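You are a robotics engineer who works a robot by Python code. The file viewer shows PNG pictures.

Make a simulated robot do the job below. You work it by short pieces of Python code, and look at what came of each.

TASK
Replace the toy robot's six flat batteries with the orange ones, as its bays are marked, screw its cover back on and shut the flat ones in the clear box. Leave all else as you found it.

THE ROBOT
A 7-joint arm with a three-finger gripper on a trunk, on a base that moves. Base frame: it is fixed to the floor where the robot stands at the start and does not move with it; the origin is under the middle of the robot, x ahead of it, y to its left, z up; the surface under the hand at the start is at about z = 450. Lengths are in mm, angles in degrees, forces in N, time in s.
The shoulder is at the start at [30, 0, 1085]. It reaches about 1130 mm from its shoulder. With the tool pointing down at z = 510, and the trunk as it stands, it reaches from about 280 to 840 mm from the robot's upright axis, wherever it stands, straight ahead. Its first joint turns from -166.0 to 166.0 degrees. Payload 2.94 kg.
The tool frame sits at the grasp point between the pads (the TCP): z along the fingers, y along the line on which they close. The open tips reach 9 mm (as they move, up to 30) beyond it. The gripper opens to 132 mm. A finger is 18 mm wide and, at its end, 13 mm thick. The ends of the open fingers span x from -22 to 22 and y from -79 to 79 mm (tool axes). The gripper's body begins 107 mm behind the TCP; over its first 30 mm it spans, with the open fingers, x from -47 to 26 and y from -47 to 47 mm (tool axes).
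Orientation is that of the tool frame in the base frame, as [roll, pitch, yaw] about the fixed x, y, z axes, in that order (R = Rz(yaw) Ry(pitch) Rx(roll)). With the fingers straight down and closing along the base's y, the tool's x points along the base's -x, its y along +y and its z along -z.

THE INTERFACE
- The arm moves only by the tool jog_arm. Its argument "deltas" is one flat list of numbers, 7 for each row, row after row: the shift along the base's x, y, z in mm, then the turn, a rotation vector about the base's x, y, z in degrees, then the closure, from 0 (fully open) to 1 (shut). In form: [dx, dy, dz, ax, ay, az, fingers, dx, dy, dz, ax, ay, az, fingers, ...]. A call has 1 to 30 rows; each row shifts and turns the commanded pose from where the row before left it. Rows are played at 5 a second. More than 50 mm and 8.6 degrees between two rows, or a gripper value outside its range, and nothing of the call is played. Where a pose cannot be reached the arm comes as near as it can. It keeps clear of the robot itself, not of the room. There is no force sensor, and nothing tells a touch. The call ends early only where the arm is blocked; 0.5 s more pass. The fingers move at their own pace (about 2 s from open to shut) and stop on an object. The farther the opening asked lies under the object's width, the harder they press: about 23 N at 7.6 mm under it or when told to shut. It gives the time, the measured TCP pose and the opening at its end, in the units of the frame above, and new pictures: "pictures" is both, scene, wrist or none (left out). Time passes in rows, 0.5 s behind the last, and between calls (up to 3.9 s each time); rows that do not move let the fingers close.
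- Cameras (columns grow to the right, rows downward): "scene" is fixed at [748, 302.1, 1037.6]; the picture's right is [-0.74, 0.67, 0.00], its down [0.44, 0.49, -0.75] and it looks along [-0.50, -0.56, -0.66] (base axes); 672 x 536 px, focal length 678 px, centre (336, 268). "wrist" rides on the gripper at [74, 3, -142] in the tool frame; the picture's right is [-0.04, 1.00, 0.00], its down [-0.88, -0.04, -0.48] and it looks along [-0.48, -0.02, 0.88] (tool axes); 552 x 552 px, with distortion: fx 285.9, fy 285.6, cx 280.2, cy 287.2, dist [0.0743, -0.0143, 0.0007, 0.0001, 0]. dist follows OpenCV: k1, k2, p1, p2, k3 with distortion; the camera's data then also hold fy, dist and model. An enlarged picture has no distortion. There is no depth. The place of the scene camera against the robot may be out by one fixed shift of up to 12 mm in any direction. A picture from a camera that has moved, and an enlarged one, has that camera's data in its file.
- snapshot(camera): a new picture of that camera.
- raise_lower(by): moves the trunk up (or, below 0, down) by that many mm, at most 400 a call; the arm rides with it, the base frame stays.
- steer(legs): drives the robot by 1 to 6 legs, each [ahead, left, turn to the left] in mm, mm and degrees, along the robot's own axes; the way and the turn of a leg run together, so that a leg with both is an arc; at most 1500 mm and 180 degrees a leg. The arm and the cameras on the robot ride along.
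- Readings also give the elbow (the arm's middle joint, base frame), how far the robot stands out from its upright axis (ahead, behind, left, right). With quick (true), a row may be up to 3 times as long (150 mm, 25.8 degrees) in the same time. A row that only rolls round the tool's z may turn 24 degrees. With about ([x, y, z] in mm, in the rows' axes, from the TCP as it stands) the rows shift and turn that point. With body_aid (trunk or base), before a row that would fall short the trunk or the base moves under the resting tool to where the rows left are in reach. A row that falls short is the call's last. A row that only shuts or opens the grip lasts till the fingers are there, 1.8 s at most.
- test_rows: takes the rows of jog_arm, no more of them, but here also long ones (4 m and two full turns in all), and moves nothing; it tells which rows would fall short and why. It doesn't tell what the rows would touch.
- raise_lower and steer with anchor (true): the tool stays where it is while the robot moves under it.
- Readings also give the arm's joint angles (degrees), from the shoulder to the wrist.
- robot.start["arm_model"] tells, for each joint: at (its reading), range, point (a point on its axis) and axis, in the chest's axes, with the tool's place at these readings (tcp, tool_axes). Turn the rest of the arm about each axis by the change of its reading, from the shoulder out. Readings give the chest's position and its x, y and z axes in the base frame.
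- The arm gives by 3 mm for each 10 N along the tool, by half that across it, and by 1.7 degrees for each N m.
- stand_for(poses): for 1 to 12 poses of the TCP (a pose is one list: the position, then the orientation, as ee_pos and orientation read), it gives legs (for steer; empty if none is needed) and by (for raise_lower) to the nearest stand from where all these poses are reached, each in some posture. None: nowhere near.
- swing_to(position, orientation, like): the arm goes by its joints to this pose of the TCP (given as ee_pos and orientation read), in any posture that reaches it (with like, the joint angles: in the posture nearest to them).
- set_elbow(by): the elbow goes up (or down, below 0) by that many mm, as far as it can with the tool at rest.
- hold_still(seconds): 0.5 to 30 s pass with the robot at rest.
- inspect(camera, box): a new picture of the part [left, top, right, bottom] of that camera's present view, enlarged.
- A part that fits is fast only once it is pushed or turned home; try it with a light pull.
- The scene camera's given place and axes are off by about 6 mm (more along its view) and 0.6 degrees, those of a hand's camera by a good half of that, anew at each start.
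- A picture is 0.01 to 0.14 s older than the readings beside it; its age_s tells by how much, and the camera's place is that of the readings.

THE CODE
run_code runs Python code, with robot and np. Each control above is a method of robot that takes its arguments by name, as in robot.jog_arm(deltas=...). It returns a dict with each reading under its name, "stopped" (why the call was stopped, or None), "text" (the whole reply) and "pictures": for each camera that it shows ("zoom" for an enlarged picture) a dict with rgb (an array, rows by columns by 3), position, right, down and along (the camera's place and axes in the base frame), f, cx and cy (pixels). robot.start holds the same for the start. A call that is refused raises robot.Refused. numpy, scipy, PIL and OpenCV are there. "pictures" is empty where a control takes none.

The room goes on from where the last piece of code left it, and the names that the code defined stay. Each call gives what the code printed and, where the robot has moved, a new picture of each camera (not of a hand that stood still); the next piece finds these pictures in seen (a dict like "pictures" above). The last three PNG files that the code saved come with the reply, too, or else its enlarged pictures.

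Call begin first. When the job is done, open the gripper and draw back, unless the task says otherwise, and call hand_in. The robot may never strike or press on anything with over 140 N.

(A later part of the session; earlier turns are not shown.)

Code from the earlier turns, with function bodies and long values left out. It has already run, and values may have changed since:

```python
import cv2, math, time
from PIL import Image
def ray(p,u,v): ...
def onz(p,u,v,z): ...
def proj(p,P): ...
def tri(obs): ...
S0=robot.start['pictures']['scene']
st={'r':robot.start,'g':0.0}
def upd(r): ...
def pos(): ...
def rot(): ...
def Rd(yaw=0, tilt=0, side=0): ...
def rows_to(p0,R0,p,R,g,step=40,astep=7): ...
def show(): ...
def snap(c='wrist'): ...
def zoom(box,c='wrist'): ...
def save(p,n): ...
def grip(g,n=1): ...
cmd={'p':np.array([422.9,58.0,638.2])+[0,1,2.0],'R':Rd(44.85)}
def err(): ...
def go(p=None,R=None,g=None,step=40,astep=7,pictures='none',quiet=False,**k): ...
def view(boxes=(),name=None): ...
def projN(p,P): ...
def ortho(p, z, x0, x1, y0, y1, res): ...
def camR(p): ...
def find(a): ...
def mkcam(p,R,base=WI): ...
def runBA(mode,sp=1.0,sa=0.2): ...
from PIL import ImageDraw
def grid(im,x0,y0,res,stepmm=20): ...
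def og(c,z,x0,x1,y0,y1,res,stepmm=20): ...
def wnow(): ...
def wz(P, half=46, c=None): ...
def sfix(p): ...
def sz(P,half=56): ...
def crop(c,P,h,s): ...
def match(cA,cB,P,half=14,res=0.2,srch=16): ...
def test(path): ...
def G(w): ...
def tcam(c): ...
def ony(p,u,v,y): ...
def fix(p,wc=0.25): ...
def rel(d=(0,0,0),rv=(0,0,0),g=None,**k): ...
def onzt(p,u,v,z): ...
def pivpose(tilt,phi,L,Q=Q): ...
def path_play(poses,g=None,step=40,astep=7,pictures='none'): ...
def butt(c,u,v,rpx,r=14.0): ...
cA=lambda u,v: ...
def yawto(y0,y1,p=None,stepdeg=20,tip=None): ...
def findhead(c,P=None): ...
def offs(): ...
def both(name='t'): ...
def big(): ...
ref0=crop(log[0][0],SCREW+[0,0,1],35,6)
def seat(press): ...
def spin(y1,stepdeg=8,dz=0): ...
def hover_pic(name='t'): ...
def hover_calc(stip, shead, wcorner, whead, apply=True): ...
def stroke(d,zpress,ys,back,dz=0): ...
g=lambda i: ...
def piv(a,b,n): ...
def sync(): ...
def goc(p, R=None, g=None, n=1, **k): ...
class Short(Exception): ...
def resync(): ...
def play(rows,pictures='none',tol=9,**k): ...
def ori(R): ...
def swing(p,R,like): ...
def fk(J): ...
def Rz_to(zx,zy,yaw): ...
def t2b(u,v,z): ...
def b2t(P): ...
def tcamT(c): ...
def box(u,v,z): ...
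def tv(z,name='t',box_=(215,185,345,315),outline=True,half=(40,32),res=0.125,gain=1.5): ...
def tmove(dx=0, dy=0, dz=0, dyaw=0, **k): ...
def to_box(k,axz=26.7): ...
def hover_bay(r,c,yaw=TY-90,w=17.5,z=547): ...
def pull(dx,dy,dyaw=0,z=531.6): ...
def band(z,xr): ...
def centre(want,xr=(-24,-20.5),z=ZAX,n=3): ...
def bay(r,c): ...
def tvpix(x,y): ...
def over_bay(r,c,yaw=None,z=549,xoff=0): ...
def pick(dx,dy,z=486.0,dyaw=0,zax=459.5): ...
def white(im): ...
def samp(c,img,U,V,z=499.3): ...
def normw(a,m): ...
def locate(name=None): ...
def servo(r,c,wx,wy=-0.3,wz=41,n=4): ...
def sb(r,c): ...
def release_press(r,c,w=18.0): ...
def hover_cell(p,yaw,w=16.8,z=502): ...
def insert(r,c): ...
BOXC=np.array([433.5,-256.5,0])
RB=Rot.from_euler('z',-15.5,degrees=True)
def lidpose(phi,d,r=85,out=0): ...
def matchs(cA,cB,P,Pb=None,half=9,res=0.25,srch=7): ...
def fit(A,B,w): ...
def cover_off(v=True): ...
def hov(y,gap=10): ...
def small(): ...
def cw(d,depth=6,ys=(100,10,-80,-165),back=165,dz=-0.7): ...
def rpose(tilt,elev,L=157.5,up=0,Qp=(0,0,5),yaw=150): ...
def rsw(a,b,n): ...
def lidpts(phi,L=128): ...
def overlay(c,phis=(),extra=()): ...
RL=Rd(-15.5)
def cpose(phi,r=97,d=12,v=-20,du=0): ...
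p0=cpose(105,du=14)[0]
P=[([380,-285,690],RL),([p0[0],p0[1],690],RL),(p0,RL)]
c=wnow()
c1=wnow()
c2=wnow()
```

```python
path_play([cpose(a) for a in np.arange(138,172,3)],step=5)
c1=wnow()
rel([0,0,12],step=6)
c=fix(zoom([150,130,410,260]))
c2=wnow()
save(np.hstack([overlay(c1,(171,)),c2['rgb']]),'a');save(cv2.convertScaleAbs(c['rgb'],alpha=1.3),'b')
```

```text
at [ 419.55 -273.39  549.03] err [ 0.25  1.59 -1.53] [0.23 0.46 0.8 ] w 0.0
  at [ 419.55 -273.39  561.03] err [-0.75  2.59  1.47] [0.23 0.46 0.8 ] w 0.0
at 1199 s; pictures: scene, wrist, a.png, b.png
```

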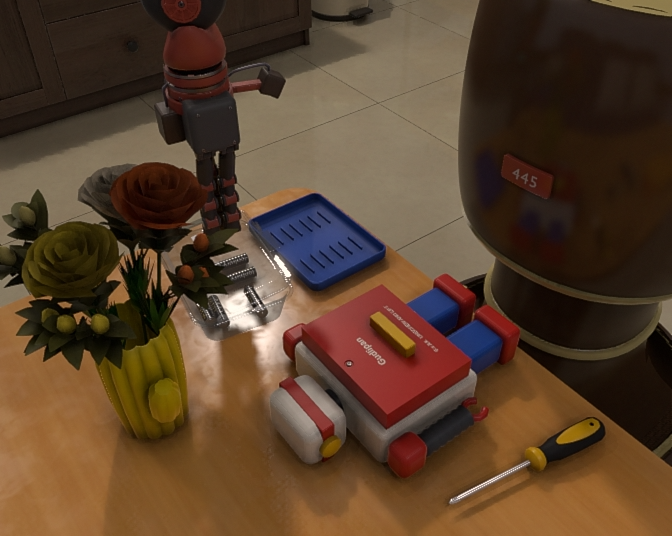

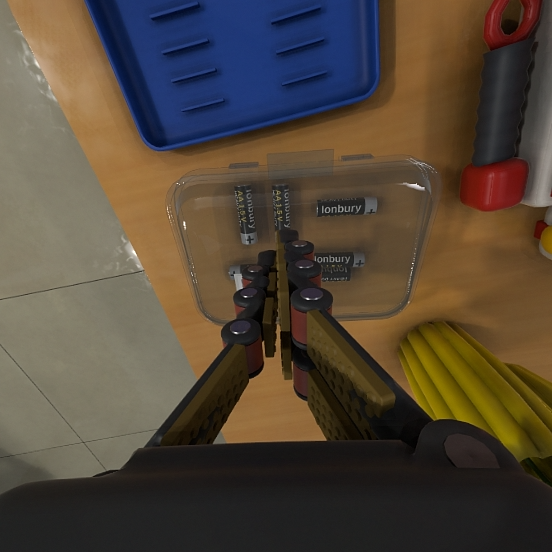

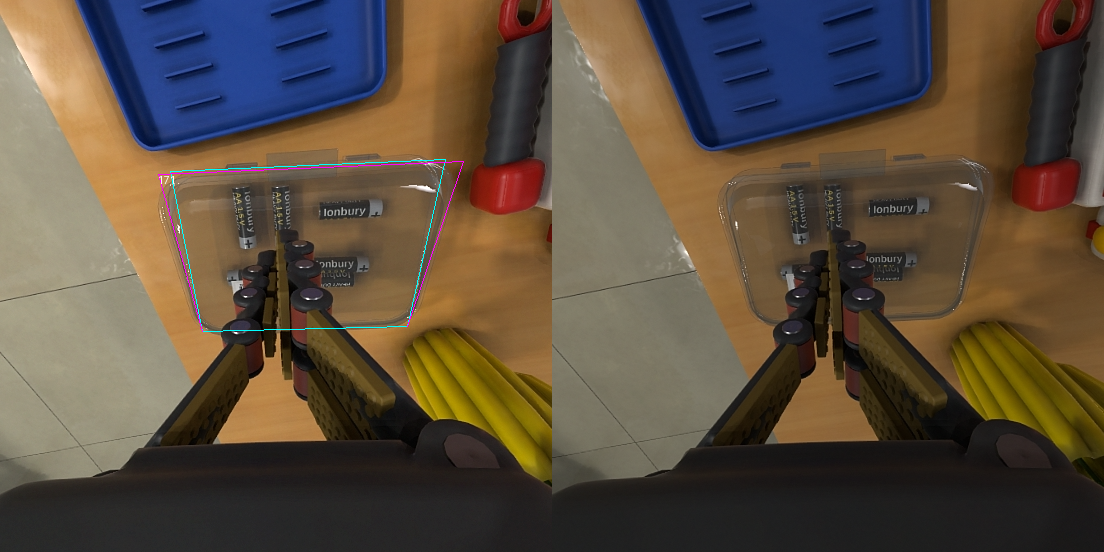

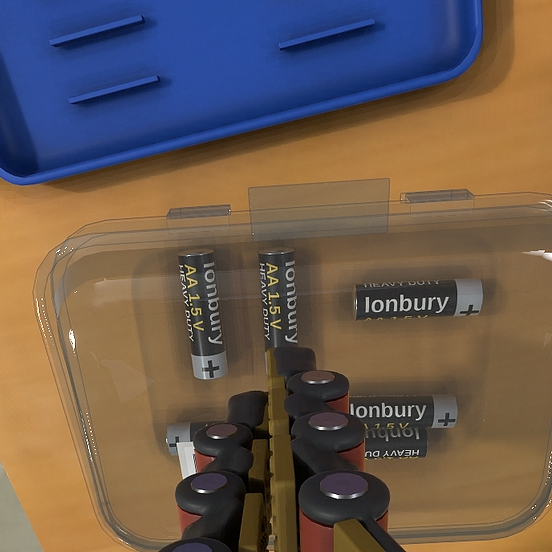

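```python
VIEW=(box(-135,0,548),Rd(-15.5,-20))
test([(box(-60,0,570),RL),VIEW])
go(box(-60,0,575),RL);go(*VIEW)
def latchpic():
    upd(robot.hold_still(seconds=0.6))
    c=wnow();u,v=projN(c,box(-64,0,492))
    a=fix(zoom([max(u-90,0),v-90,u+90,v+90]));s=sz(box(-40,60,490),45)
    return a,s
a,s=latchpic();L0=(a,s)
save(cv2.convertScaleAbs(a['rgb'],alpha=1.3),'a');save(s,'b');print(st['r']['text'])
```

```text
2 every row is in reach
  at [ 375.68 -240.47  575.  ] err [-0.88  1.97  0.9 ] [0.05 0.19 0.8 ] w 0.0
  at [ 303.41 -220.42  548.  ] err [-0.51 -1.08 -0.8 ] [0.13 0.48 0.7 ] w 0.0
time_s: 1201.8
ee_pos: [302.9, -221.3, 547.2]
orientation: [-180.0, 19.5, 165.2]
grip_width: 0.0
joint angles: [46.9, 55.9, 12.3, 137.2, -15.0, -43.4, -19.6]
elbow: [308.3, -297.3, 1191.7]
trunk travel left (down, up): [-86.0, 454.0]
robot x, y, heading: [-1.8, -1.7, -0.0]
stands out: [401.0, 270.0, 270.0, 390.0]
chest position: [2.4, -2.0, 1021.8]
chest axes: [[1.0, 0.0, -0.0032], [0.0, 1.0, 0.0019], [0.0032, -0.0019, 1.0]]
at 1202 s; pictures: scene, wrist, a.png, b.png
```

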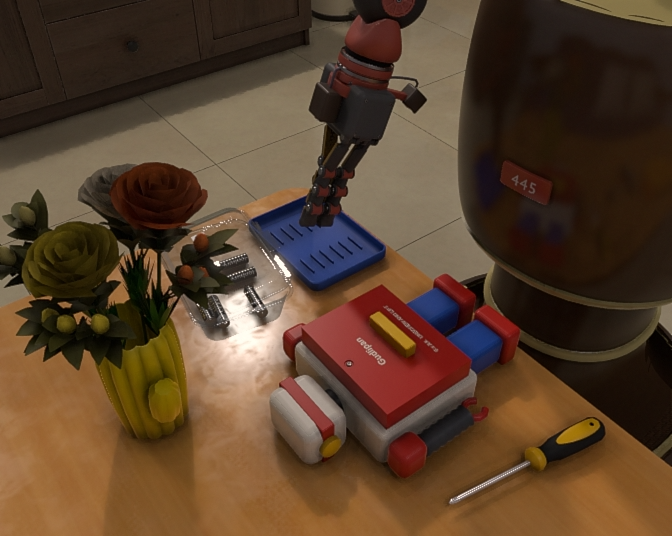

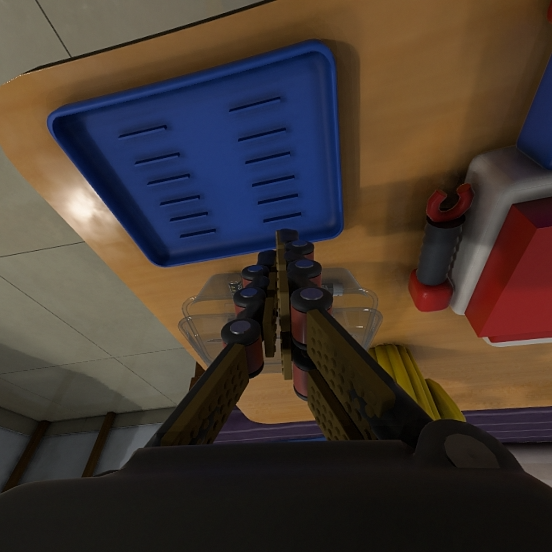

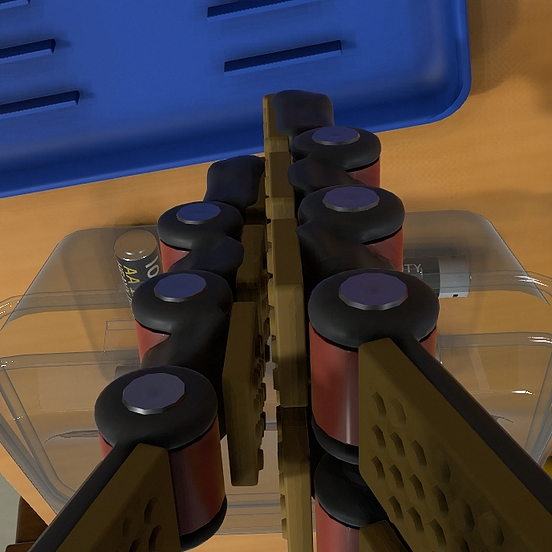

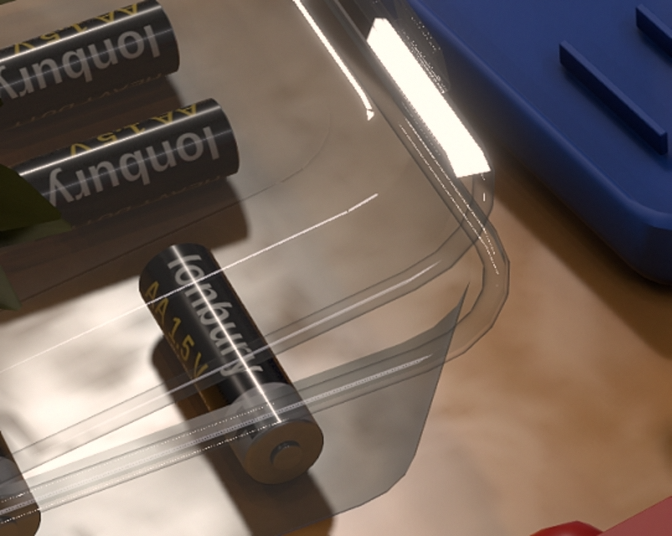

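```python
grip(G(125),1)
a,s=latchpic();L0=(a,s)
save(cv2.convertScaleAbs(a['rgb'],alpha=1.3),'a')
```

```text
at 1205 s; pictures: scene, wrist, a.png
```

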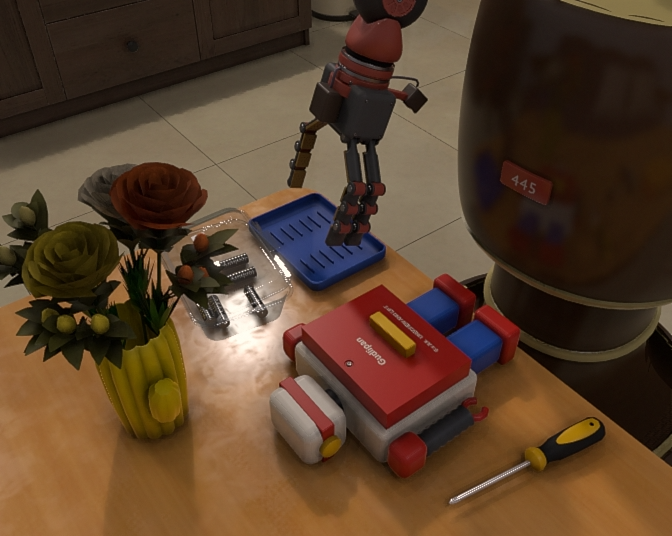

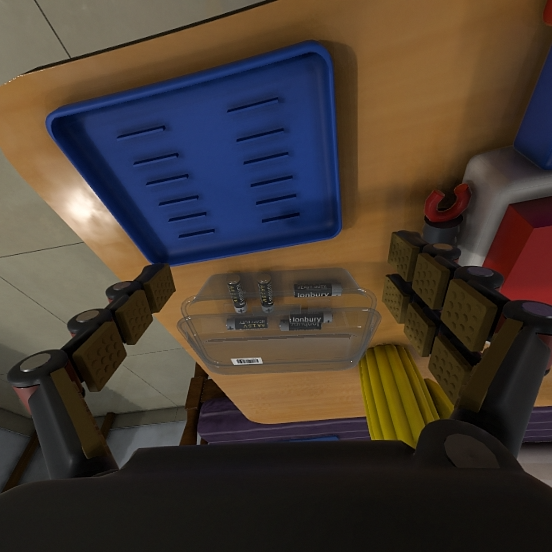

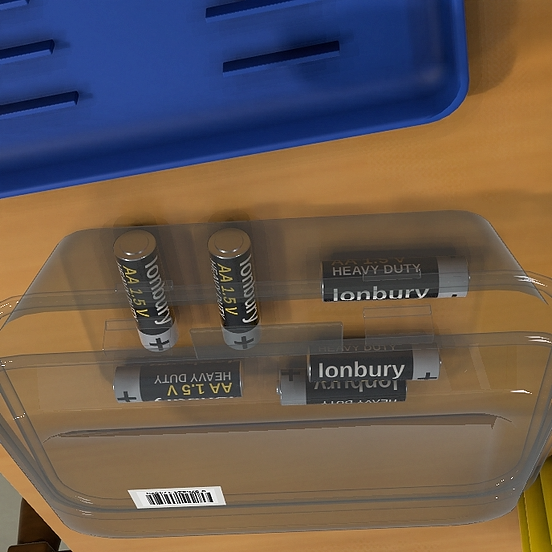

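```python
go(box(-120,0,585),RL,1.0);upd(robot.hold_still(seconds=1.5))
go(box(-22,-6,580),RL)
goc(box(-22,-6,556),RL,step=8)
def gap(): return crop(sz(box(-40,70,492),45),box(-45,80,497),150,1.2)
ims=[gap()]
for z in (548,543,540,537,534):
    go(np.r_[cmd['p'][:2],z],step=2);upd(robot.hold_still(seconds=0.5));ims.append(gap())
save(np.vstack([np.hstack(ims[:3]),np.hstack(ims[3:])]),'a')
```

```text
at [ 317.86 -224.43  585.  ] err [-2.76  2.43  0.3 ] [0.3  0.33 0.7 ] w 16.7
  at [ 410.7 -256.4  580. ] err [-0.4  2.2 -0.1] [0.35 0.53 0.7 ] w 0.1
  goc [ 410.7 -256.4  556. ] read-tgt [-1.1  0.9  0.1] rot err [0.27 0.24 0.8 ] w 0.1
  at [ 410.77 -258.08  548.  ] err [-0.67  0.78 -0.2 ] [0.27 0.24 0.8 ] w 0.1
  at [ 410.77 -258.08  543.  ] err [-0.07  1.38  1.  ] [0.27 0.24 0.8 ] w 0.1
  at [ 410.77 -258.08  540.  ] err [-1.57  1.68 -0.3 ] [0.27 0.24 0.8 ] w 0.1
  at [ 410.77 -258.08  537.  ] err [-1.57  1.28  0.6 ] [0.27 0.24 0.8 ] w 0.1
  at [ 410.77 -258.08  534.  ] err [-1.27  1.38  2.7 ] [0.05 0.19 0.6 ] w 0.1
at 1217 s; pictures: scene, wrist, a.png
```

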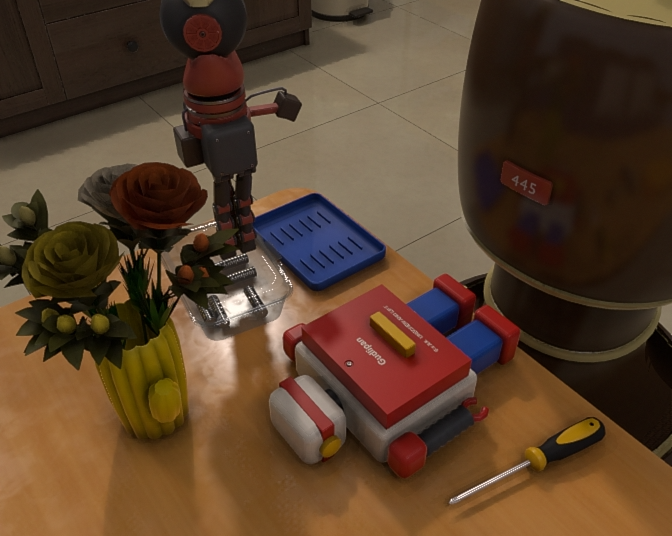

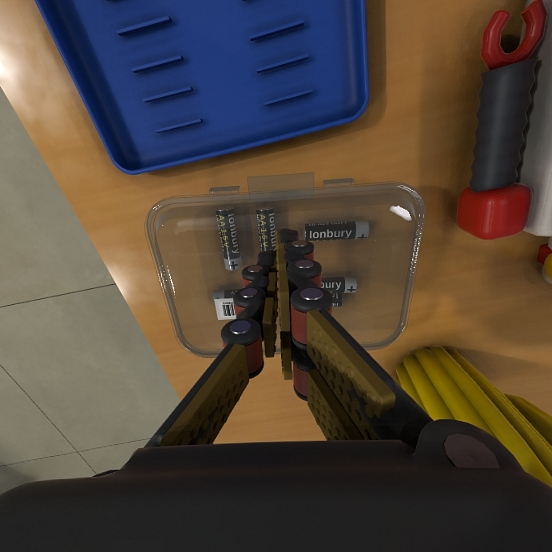

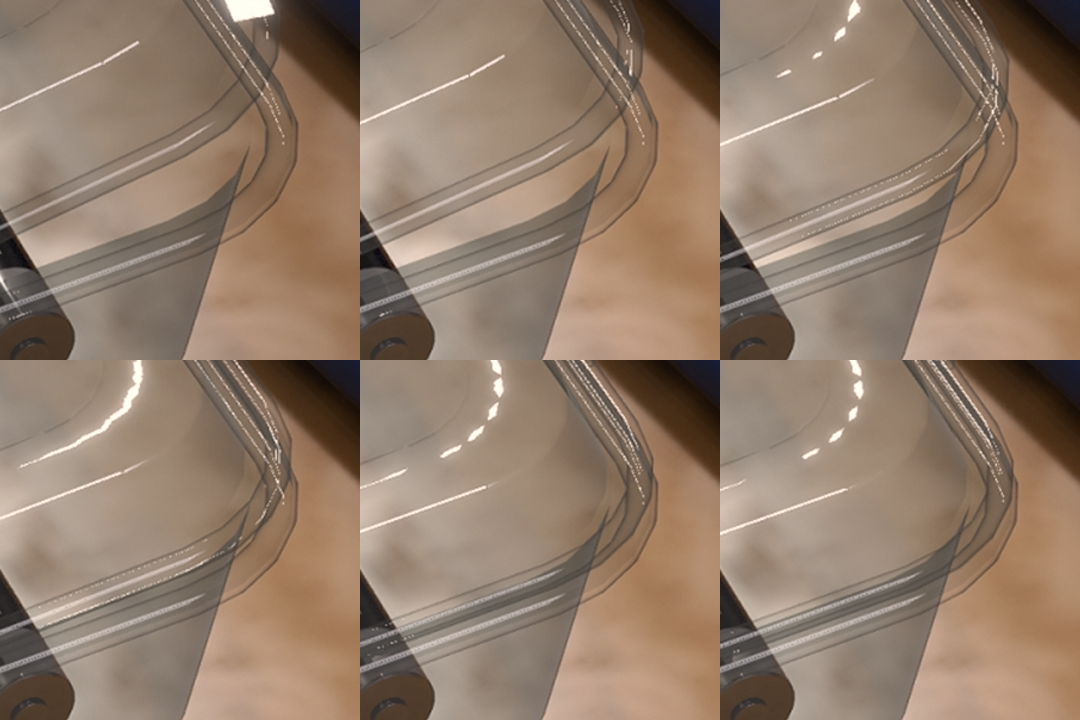

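```python
ims=[]
for z in (532.5,531,529.5):
    go(np.r_[cmd['p'][:2],z],step=2);upd(robot.hold_still(seconds=0.5));ims.append(gap());print('   ',pos())
save(np.hstack(ims),'a')
```

```text
at [ 410.77 -258.08  532.5 ] err [-1.27  1.38  4.2 ] [0.01 0.41 0.7 ] w 0.1
    [ 409.5 -256.8  536.7]
  at [ 410.77 -258.08  531.  ] err [-1.27  1.28  5.6 ] [0.01 0.41 0.7 ] w 0.1
    [ 409.5 -256.8  536.6]
  at [ 410.77 -258.08  529.5 ] err [-1.27  1.28  7.  ] [0.01 0.41 0.7 ] w 0.1
    [ 409.6 -256.8  536.5]
at 1220 s; pictures: scene, wrist, a.png
```

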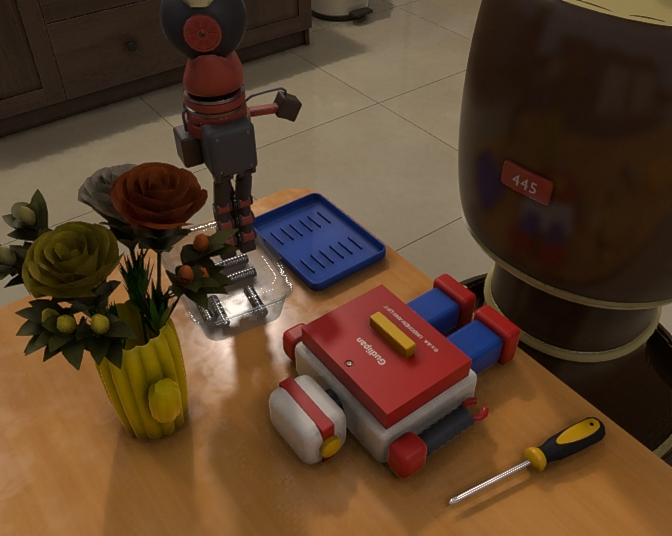

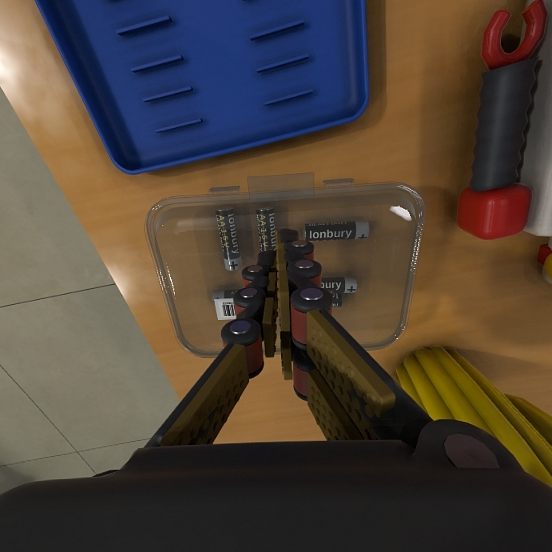

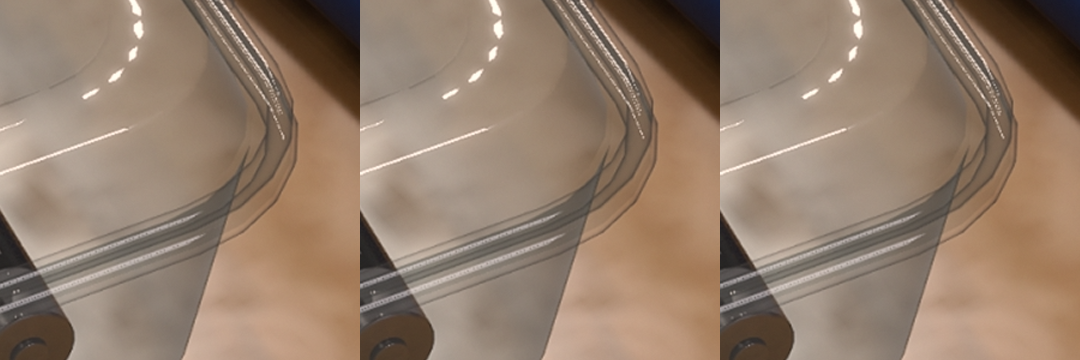

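```python
s=sz(box(0,86,492),60);save(s,'a')
c=fix(zoom([195,150,375,230]));save(cv2.convertScaleAbs(c['rgb'],alpha=1.4),'b')
```

```text
at 1220 s; pictures: a.png, b.png
```

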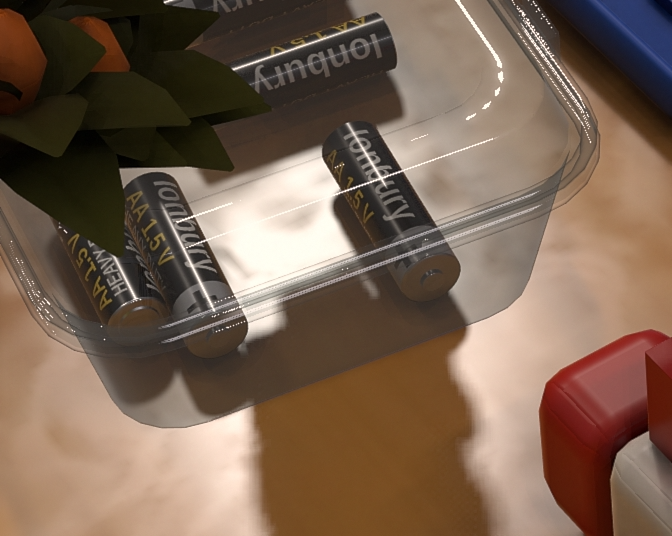

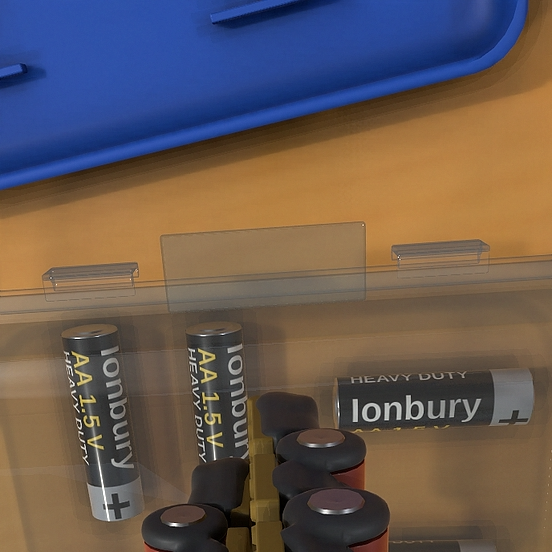

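```python
ims=[gap()]
for z in (527.5,526,524.5):
    go(np.r_[cmd['p'][:2],z],step=2,tol=20);upd(robot.hold_still(seconds=0.5));ims.append(gap());print('   ',pos(),st['r'].get('stopped'))
save(np.hstack(ims),'a')
s=sz(box(0,86,492),60);save(s,'b')
```

```text
at [ 410.77 -258.08  527.5 ] err [-1.17  1.28  9.  ] [0.01 0.41 0.7 ] w 0.1
    [ 409.6 -256.8  536.4] None
  at [ 410.77 -258.08  526.  ] err [-1.17  1.28 10.4 ] [0.01 0.41 0.7 ] w 0.1
    [ 409.6 -256.8  536.4] None
  at [ 410.77 -258.08  524.5 ] err [-1.17  1.18 11.9 ] [0.01 0.41 0.7 ] w 0.1
    [ 409.7 -256.9  536.3] None
at 1223 s; pictures: scene, wrist, a.png, b.png
```

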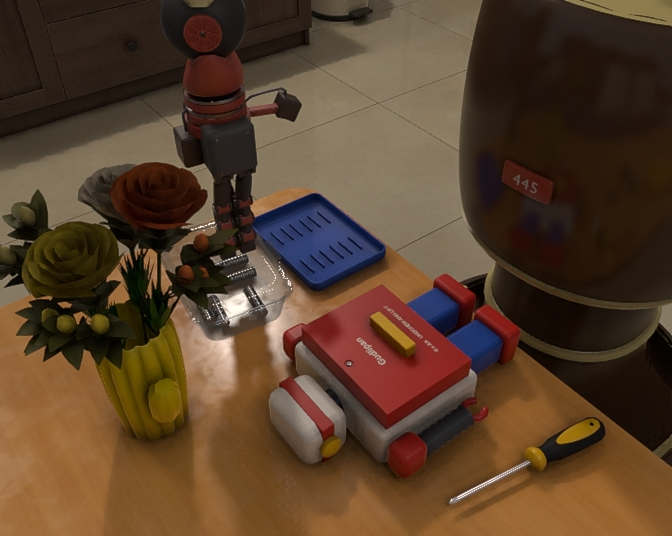

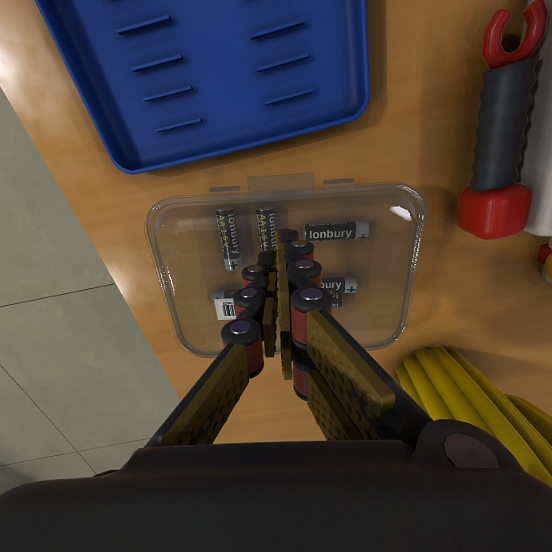

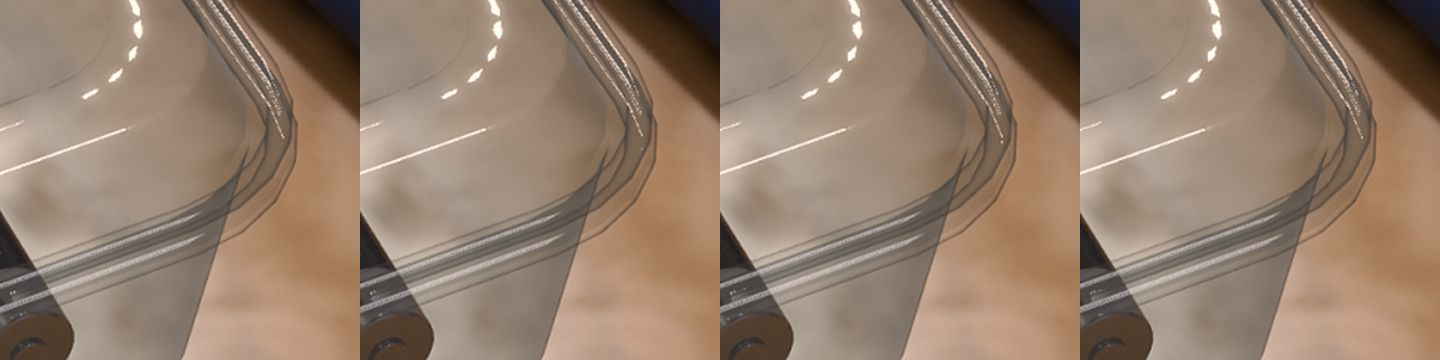

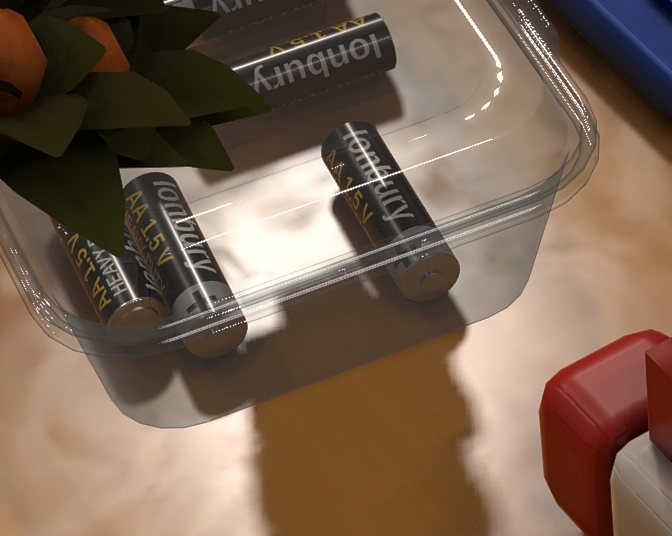

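```python
go(np.r_[cmd['p'][:2],545],step=3,tol=20);rel([0,0,35],step=15)
upd(robot.hold_still(seconds=0.5));g1=gap();sS=sz(box(0,86,492),60)
go(box(-100,0,585),RL,G(125));go(*VIEW)
a,s=latchpic()
save(np.hstack([cv2.convertScaleAbs(L0[0]['rgb'],alpha=1.3),cv2.convertScaleAbs(a['rgb'],alpha=1.3)]),'a');save(sS,'b')
c=wnow();Z=[]
for v_ in (-38,40):
    u,v=projN(c,box(-66,v_,492));Z.append(cv2.convertScaleAbs(zoom([u-25,v-25,u+25,v+25])['rgb'],alpha=1.5))
save(np.hstack(Z),'c')
```

```text
at [ 410.77 -258.08  545.  ] err [-2.07  1.78 -0.3 ] [0.01 0.41 0.7 ] w 0.1
  at [ 410.77 -258.08  580.  ] err [-1.17  2.78  0.1 ] [0.17 0.26 0.7 ] w 0.1
  at [ 337.14 -229.78  585.  ] err [-0.64  2.58 -1.  ] [0.27 0.24 0.8 ] w 68.8
  at [ 303.41 -220.42  548.  ] err [-0.71 -0.28  0.3 ] [-0.05  0.53  0.53] w 124.3
at 1229 s; pictures: scene, wrist, a.png, b.png, c.png
```

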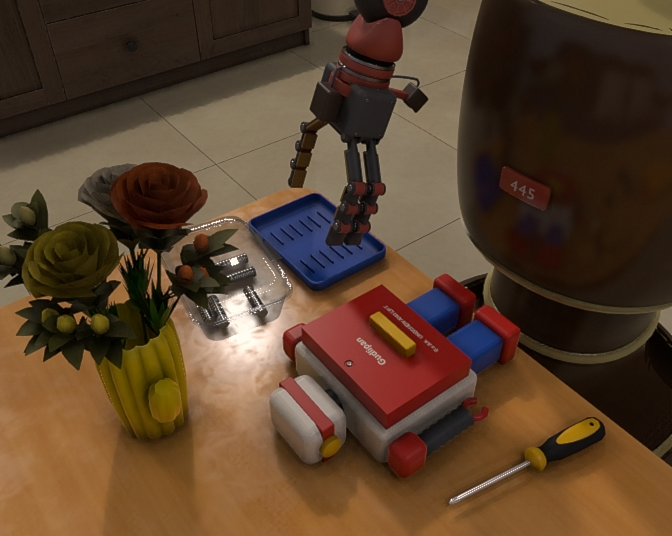

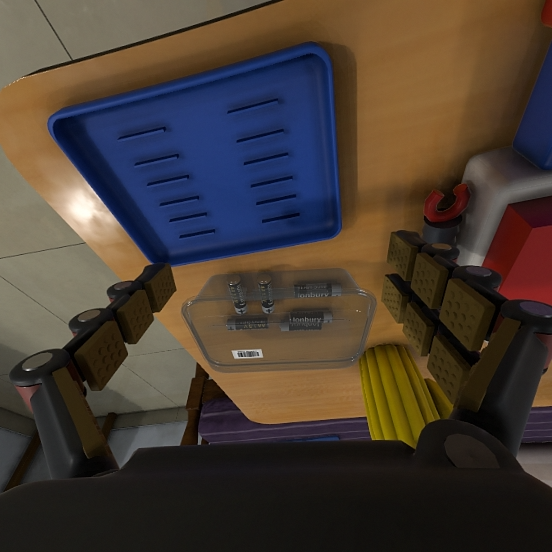

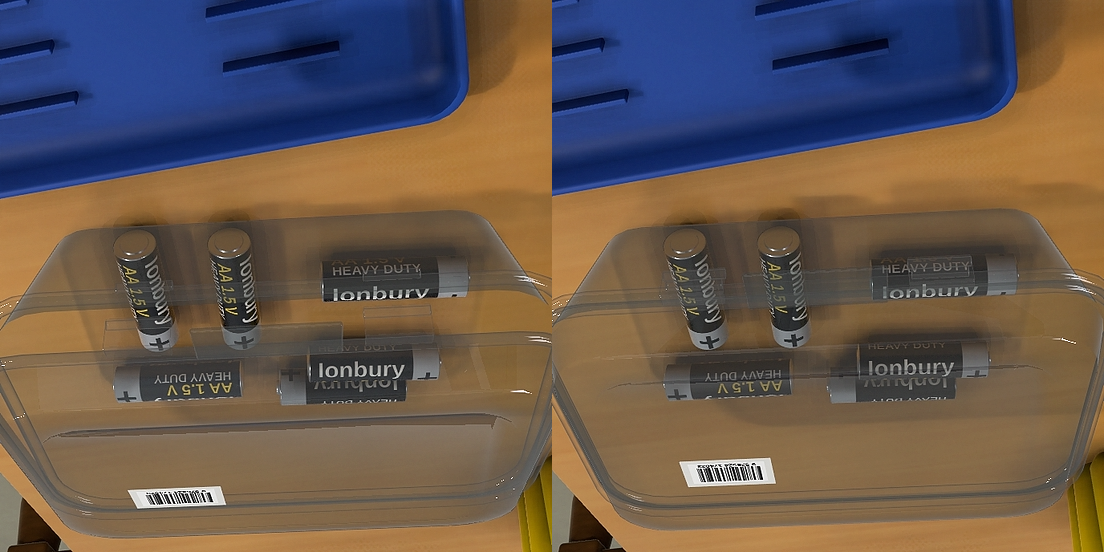

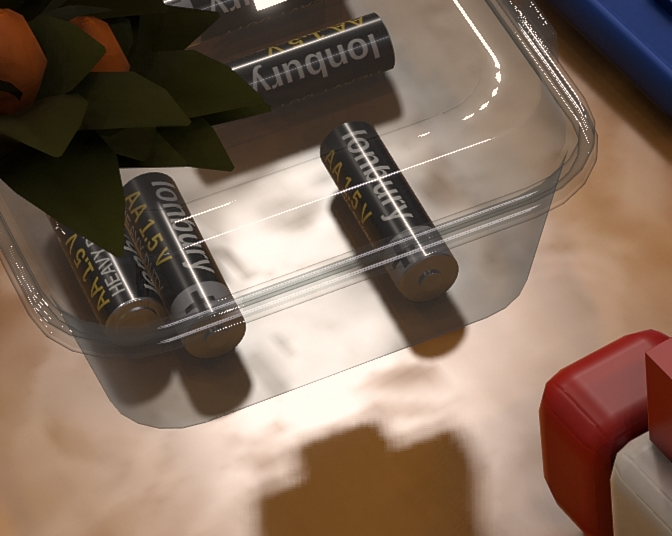

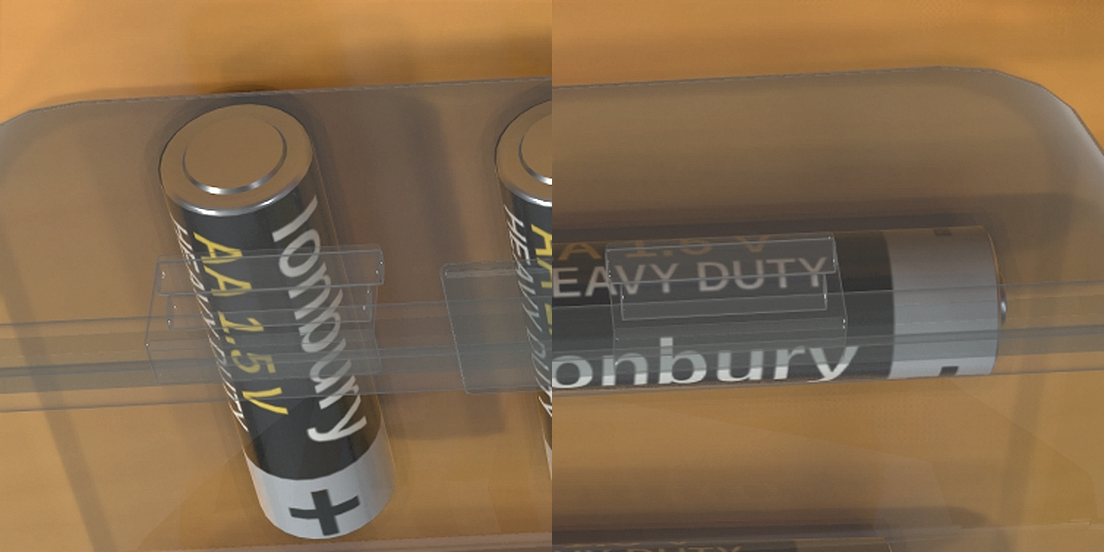

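```python
s=sz(box(0,86,495),52)
us=np.arange(-70,72,0.1);zs=np.arange(508,484,-0.03)
U,Z=np.meshgrid(us,zs)
Pts=BOXC+RB.apply(np.stack([U,np.full_like(U,86),Z],-1).reshape(-1,3))
uv=projN(s,Pts).reshape(U.shape+(2,)).astype(np.float32)
im=cv2.remap(s['rgb'],uv[...,0],uv[...,1],cv2.INTER_CUBIC)
I=Image.fromarray(im);D=ImageDraw.Draw(I)
for z in range(486,508,2): D.text((0,(508-z)/0.03-5),str(z),fill=(0,255,255));D.line([(25,(508-z)/0.03),(35,(508-z)/0.03)],fill=(0,255,255))
I.save('a.png')
g=im.astype(float).mean(2)
from scipy.signal import find_peaks
for u0 in (-40,-30,-20,-10,0,10,20,30,40):
    k=int((u0+70)/0.1);pr=cv2.GaussianBlur(g[:,k-20:k+20].mean(1)[:,None],(1,9),0)[:,0]
    pk,_=find_peaks(pr,prominence=15);print(u0,np.round(zs[pk],2))
```

```text
-40 [497.41 495.94 491.77]
-30 [496.75 495.58 491.41 489.43]
-20 [495.25 493.24 491.14 488.65]
-10 [502.93 496.6  494.95 492.88 490.81 488.29]
0 [498.49 496.18 494.59 492.52 490.48 487.99]
10 [503.05 495.4  494.2  492.16 490.12 487.63]
20 [496.66 495.34 493.87 491.8  489.76 487.21]
30 [507.61 500.56 495.04 493.42 489.22]
40 [493.24 488.98]
at 1229 s; pictures: a.png
```

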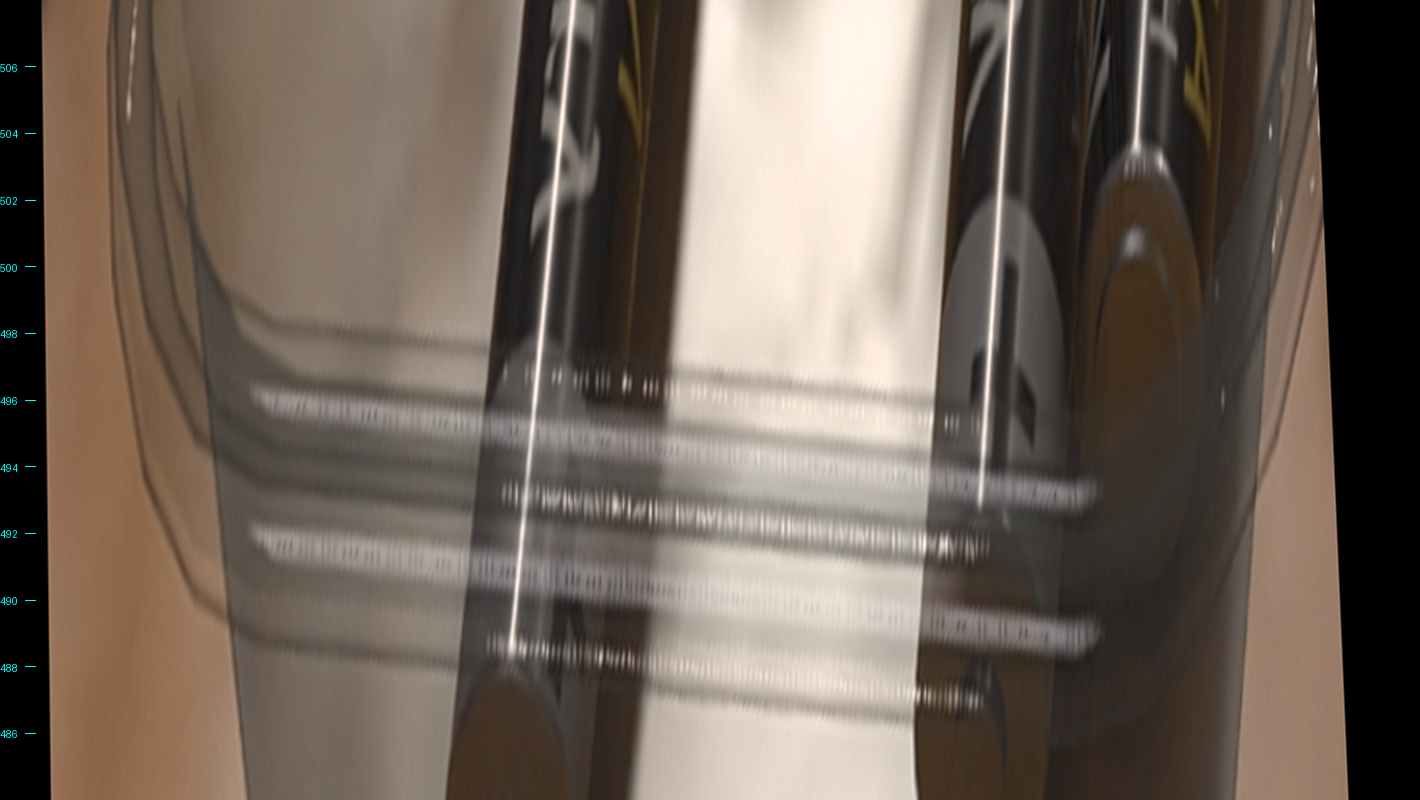

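```python
P=[(box(-120,0,640),RL),([380,-60,760],Rd(0,10)),([400,60,780],Rd(0,10))]
test(P)
for p,R in P: go(p,R,0.0)
upd(robot.hold_still(seconds=0.7))
cN=wnow()
names=[k for k,v in list(globals().items()) if isinstance(v,dict) and 'rgb' in v and 'tp' in v]
for k in names: print(k,globals()[k]['tp'].round(),globals()[k]['rgb'].shape,round(float(globals()[k]['f'])))
save(og(cN,465,200,700,-400,460,0.8,50),'a')
```

```text
3 every row is in reach
  at [ 317.86 -224.43  640.  ] err [-2.56  1.93 -1.3 ] [0.37 0.21 0.8 ] w 131.4
  at [380. -60. 760.] err [-1.9  3.8  0.3] [0.39 0.3  0.63] w 131.4
  at [400.  60. 780.] err [-0.   4.1  0.1] [-0.   0.2  0.6] w 131.4
a [ 303. -220.  549.] (552, 552, 3) 882
c [ 303. -220.  549.] (552, 552, 3) 286
W4 [ 340. -251.  701.] (552, 552, 3) 286
ZB [ 340. -251.  701.] (552, 552, 3) 694
ZF [ 340. -251.  701.] (552, 552, 3) 659
VS [506. 129. 660.] (552, 552, 3) 286
ZL [506. 129. 660.] (552, 552, 3) 1002
ZV [506. 129. 660.] (552, 552, 3) 746
c0 [536. 106. 620.] (552, 552, 3) 286
c1 [ 420. -272.  550.] (552, 552, 3) 286
cH [399.  60. 650.] (552, 552, 3) 886
B1 [449. -19. 612.] (552, 552, 3) 726
B1a [449. -19. 612.] (552, 552, 3) 1454
B1b [449. -19. 612.] (552, 552, 3) 1452
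X1 [ 457. -269.  641.] (552, 552, 3) 286
X1z [ 457. -269.  641.] (552, 552, 3) 538
X2 [ 401. -299.  641.] (552, 552, 3) 286
X2z [ 401. -299.  641.] (552, 552, 3) 464
W1f [ 350. -248.  734.] (552, 552, 3) 286
E1 [442. -16. 600.] (552, 552, 3) 725
T1 [ 362. -237.  558.] (552, 552, 3) 286
T1z [ 362. -237.  558.] (552, 552, 3) 372
L1 [ 469. -366.  620.] (552, 552, 3) 286
L1z [ 469. -366.  620.] (552, 552, 3) 725
L2 [ 540. -449.  581.] (552, 552, 3) 286
L2z [ 540. -449.  581.] (552, 552, 3) 573
L3 [ 550. -438.  525.] (552, 552, 3) 286
L3z [ 550. -438.  525.] (552, 552, 3) 538
L4 [ 486. -427.  610.] (552, 552, 3) 286
F1 [ 524. -457.  628.] (552, 552, 3) 1008
F2 [ 551. -399.  741.] (552, 552, 3) 286
F2z [ 551. -399.  741.] (552, 552, 3) 994
F3 [ 546. -346.  802.] (552, 552, 3) 286
F4 [ 540. -370.  801.] (552, 552, 3) 286
A1 [441. -18. 601.] (552, 552, 3) 725
C0 [383. -14. 557.] (552, 552, 3) 286
c2 [ 420. -271.  562.] (552, 552, 3) 286
c3 [496. 139. 548.] (552, 552, 3) 286
cN [400.  62. 781.] (552, 552, 3) 286
at 1234 s; pictures: scene, wrist, a.png
```

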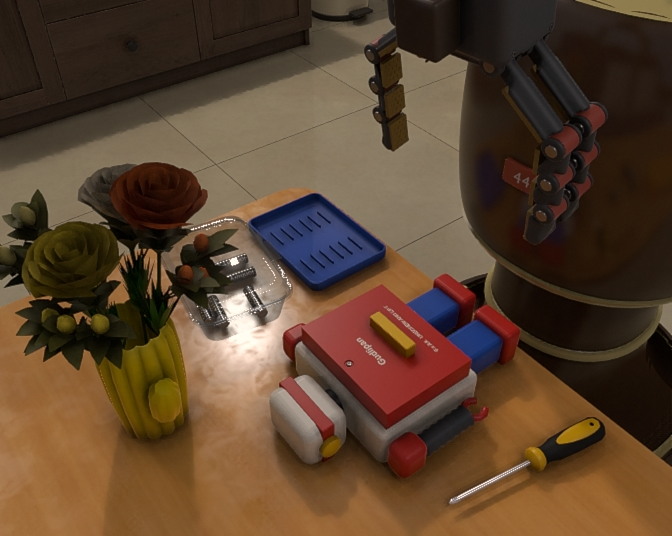

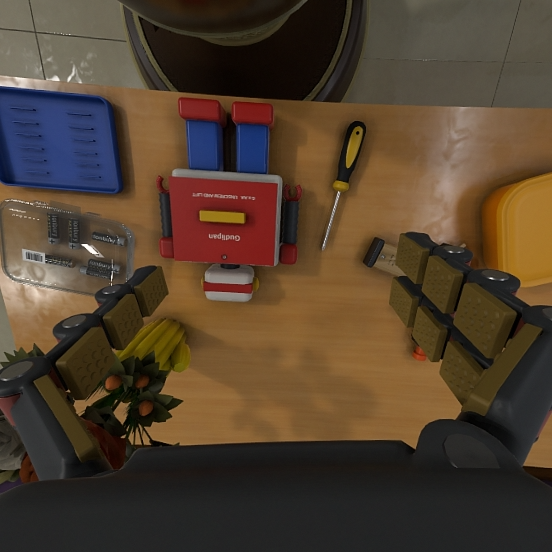

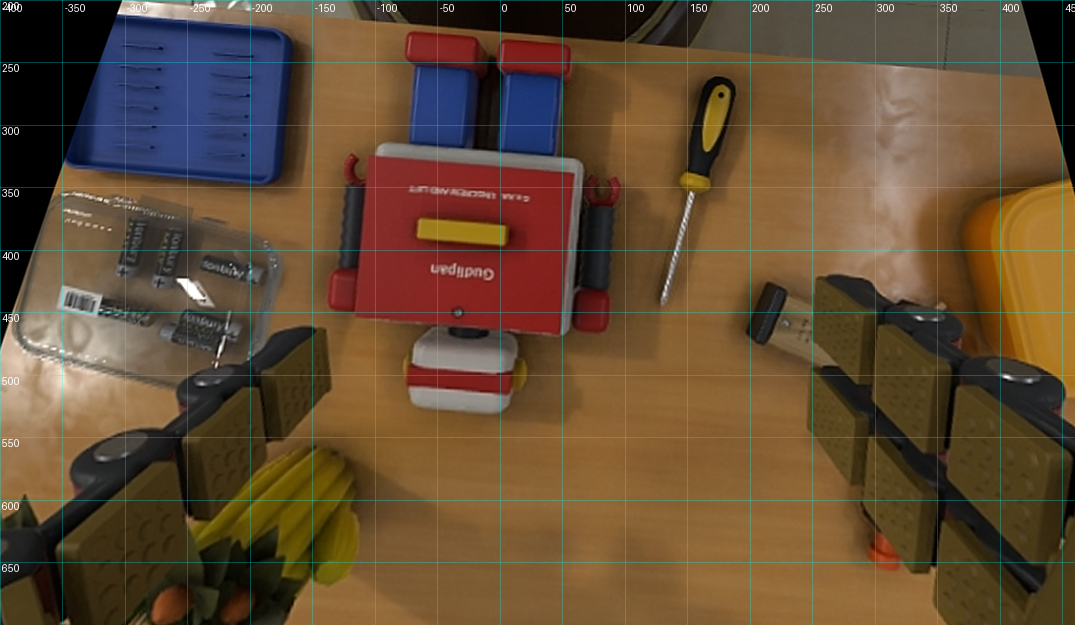

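```python
upd(robot.hold_still(seconds=2))
s=sz([441,-19,530]);a=crop(s,[438.65,-17.56,524.7],35,6)
save(np.hstack([ref0,a]),'a')
s=snap('scene')
save(cv2.resize(np.hstack([S0['rgb'][170:520,150:620],s['rgb'][170:520,150:620]]),None,fx=1.6,fy=1.6,interpolation=cv2.INTER_CUBIC),'b')
print(st['r']['grip_width'],pos())
```

```text
131.4 [400.   64.5 780. ]
at 1236 s; pictures: scene, wrist, a.png, b.png
```

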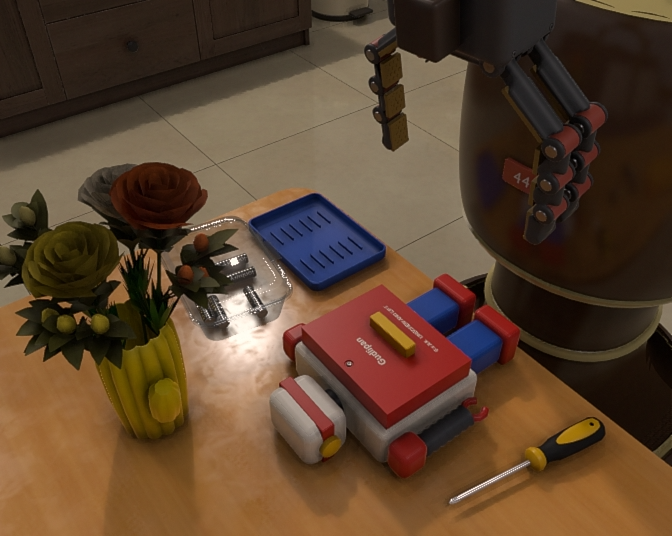

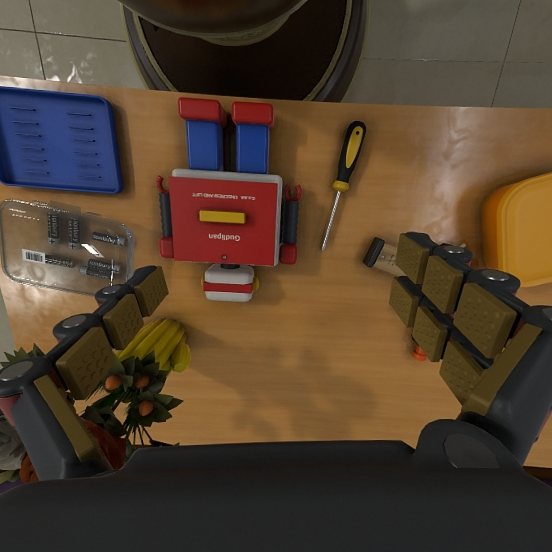

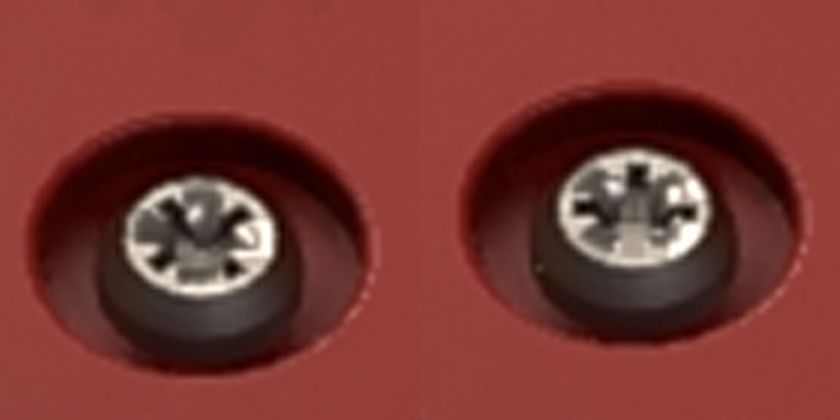

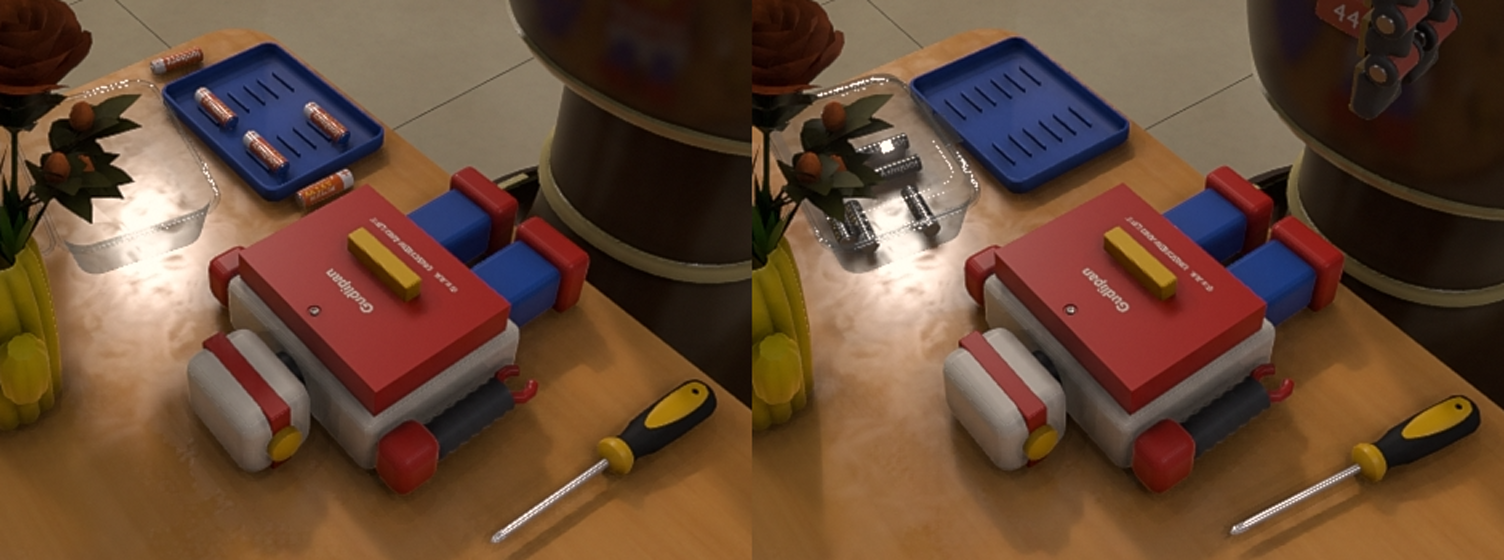

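Request:
hand_in()

```text
Handed in.
```

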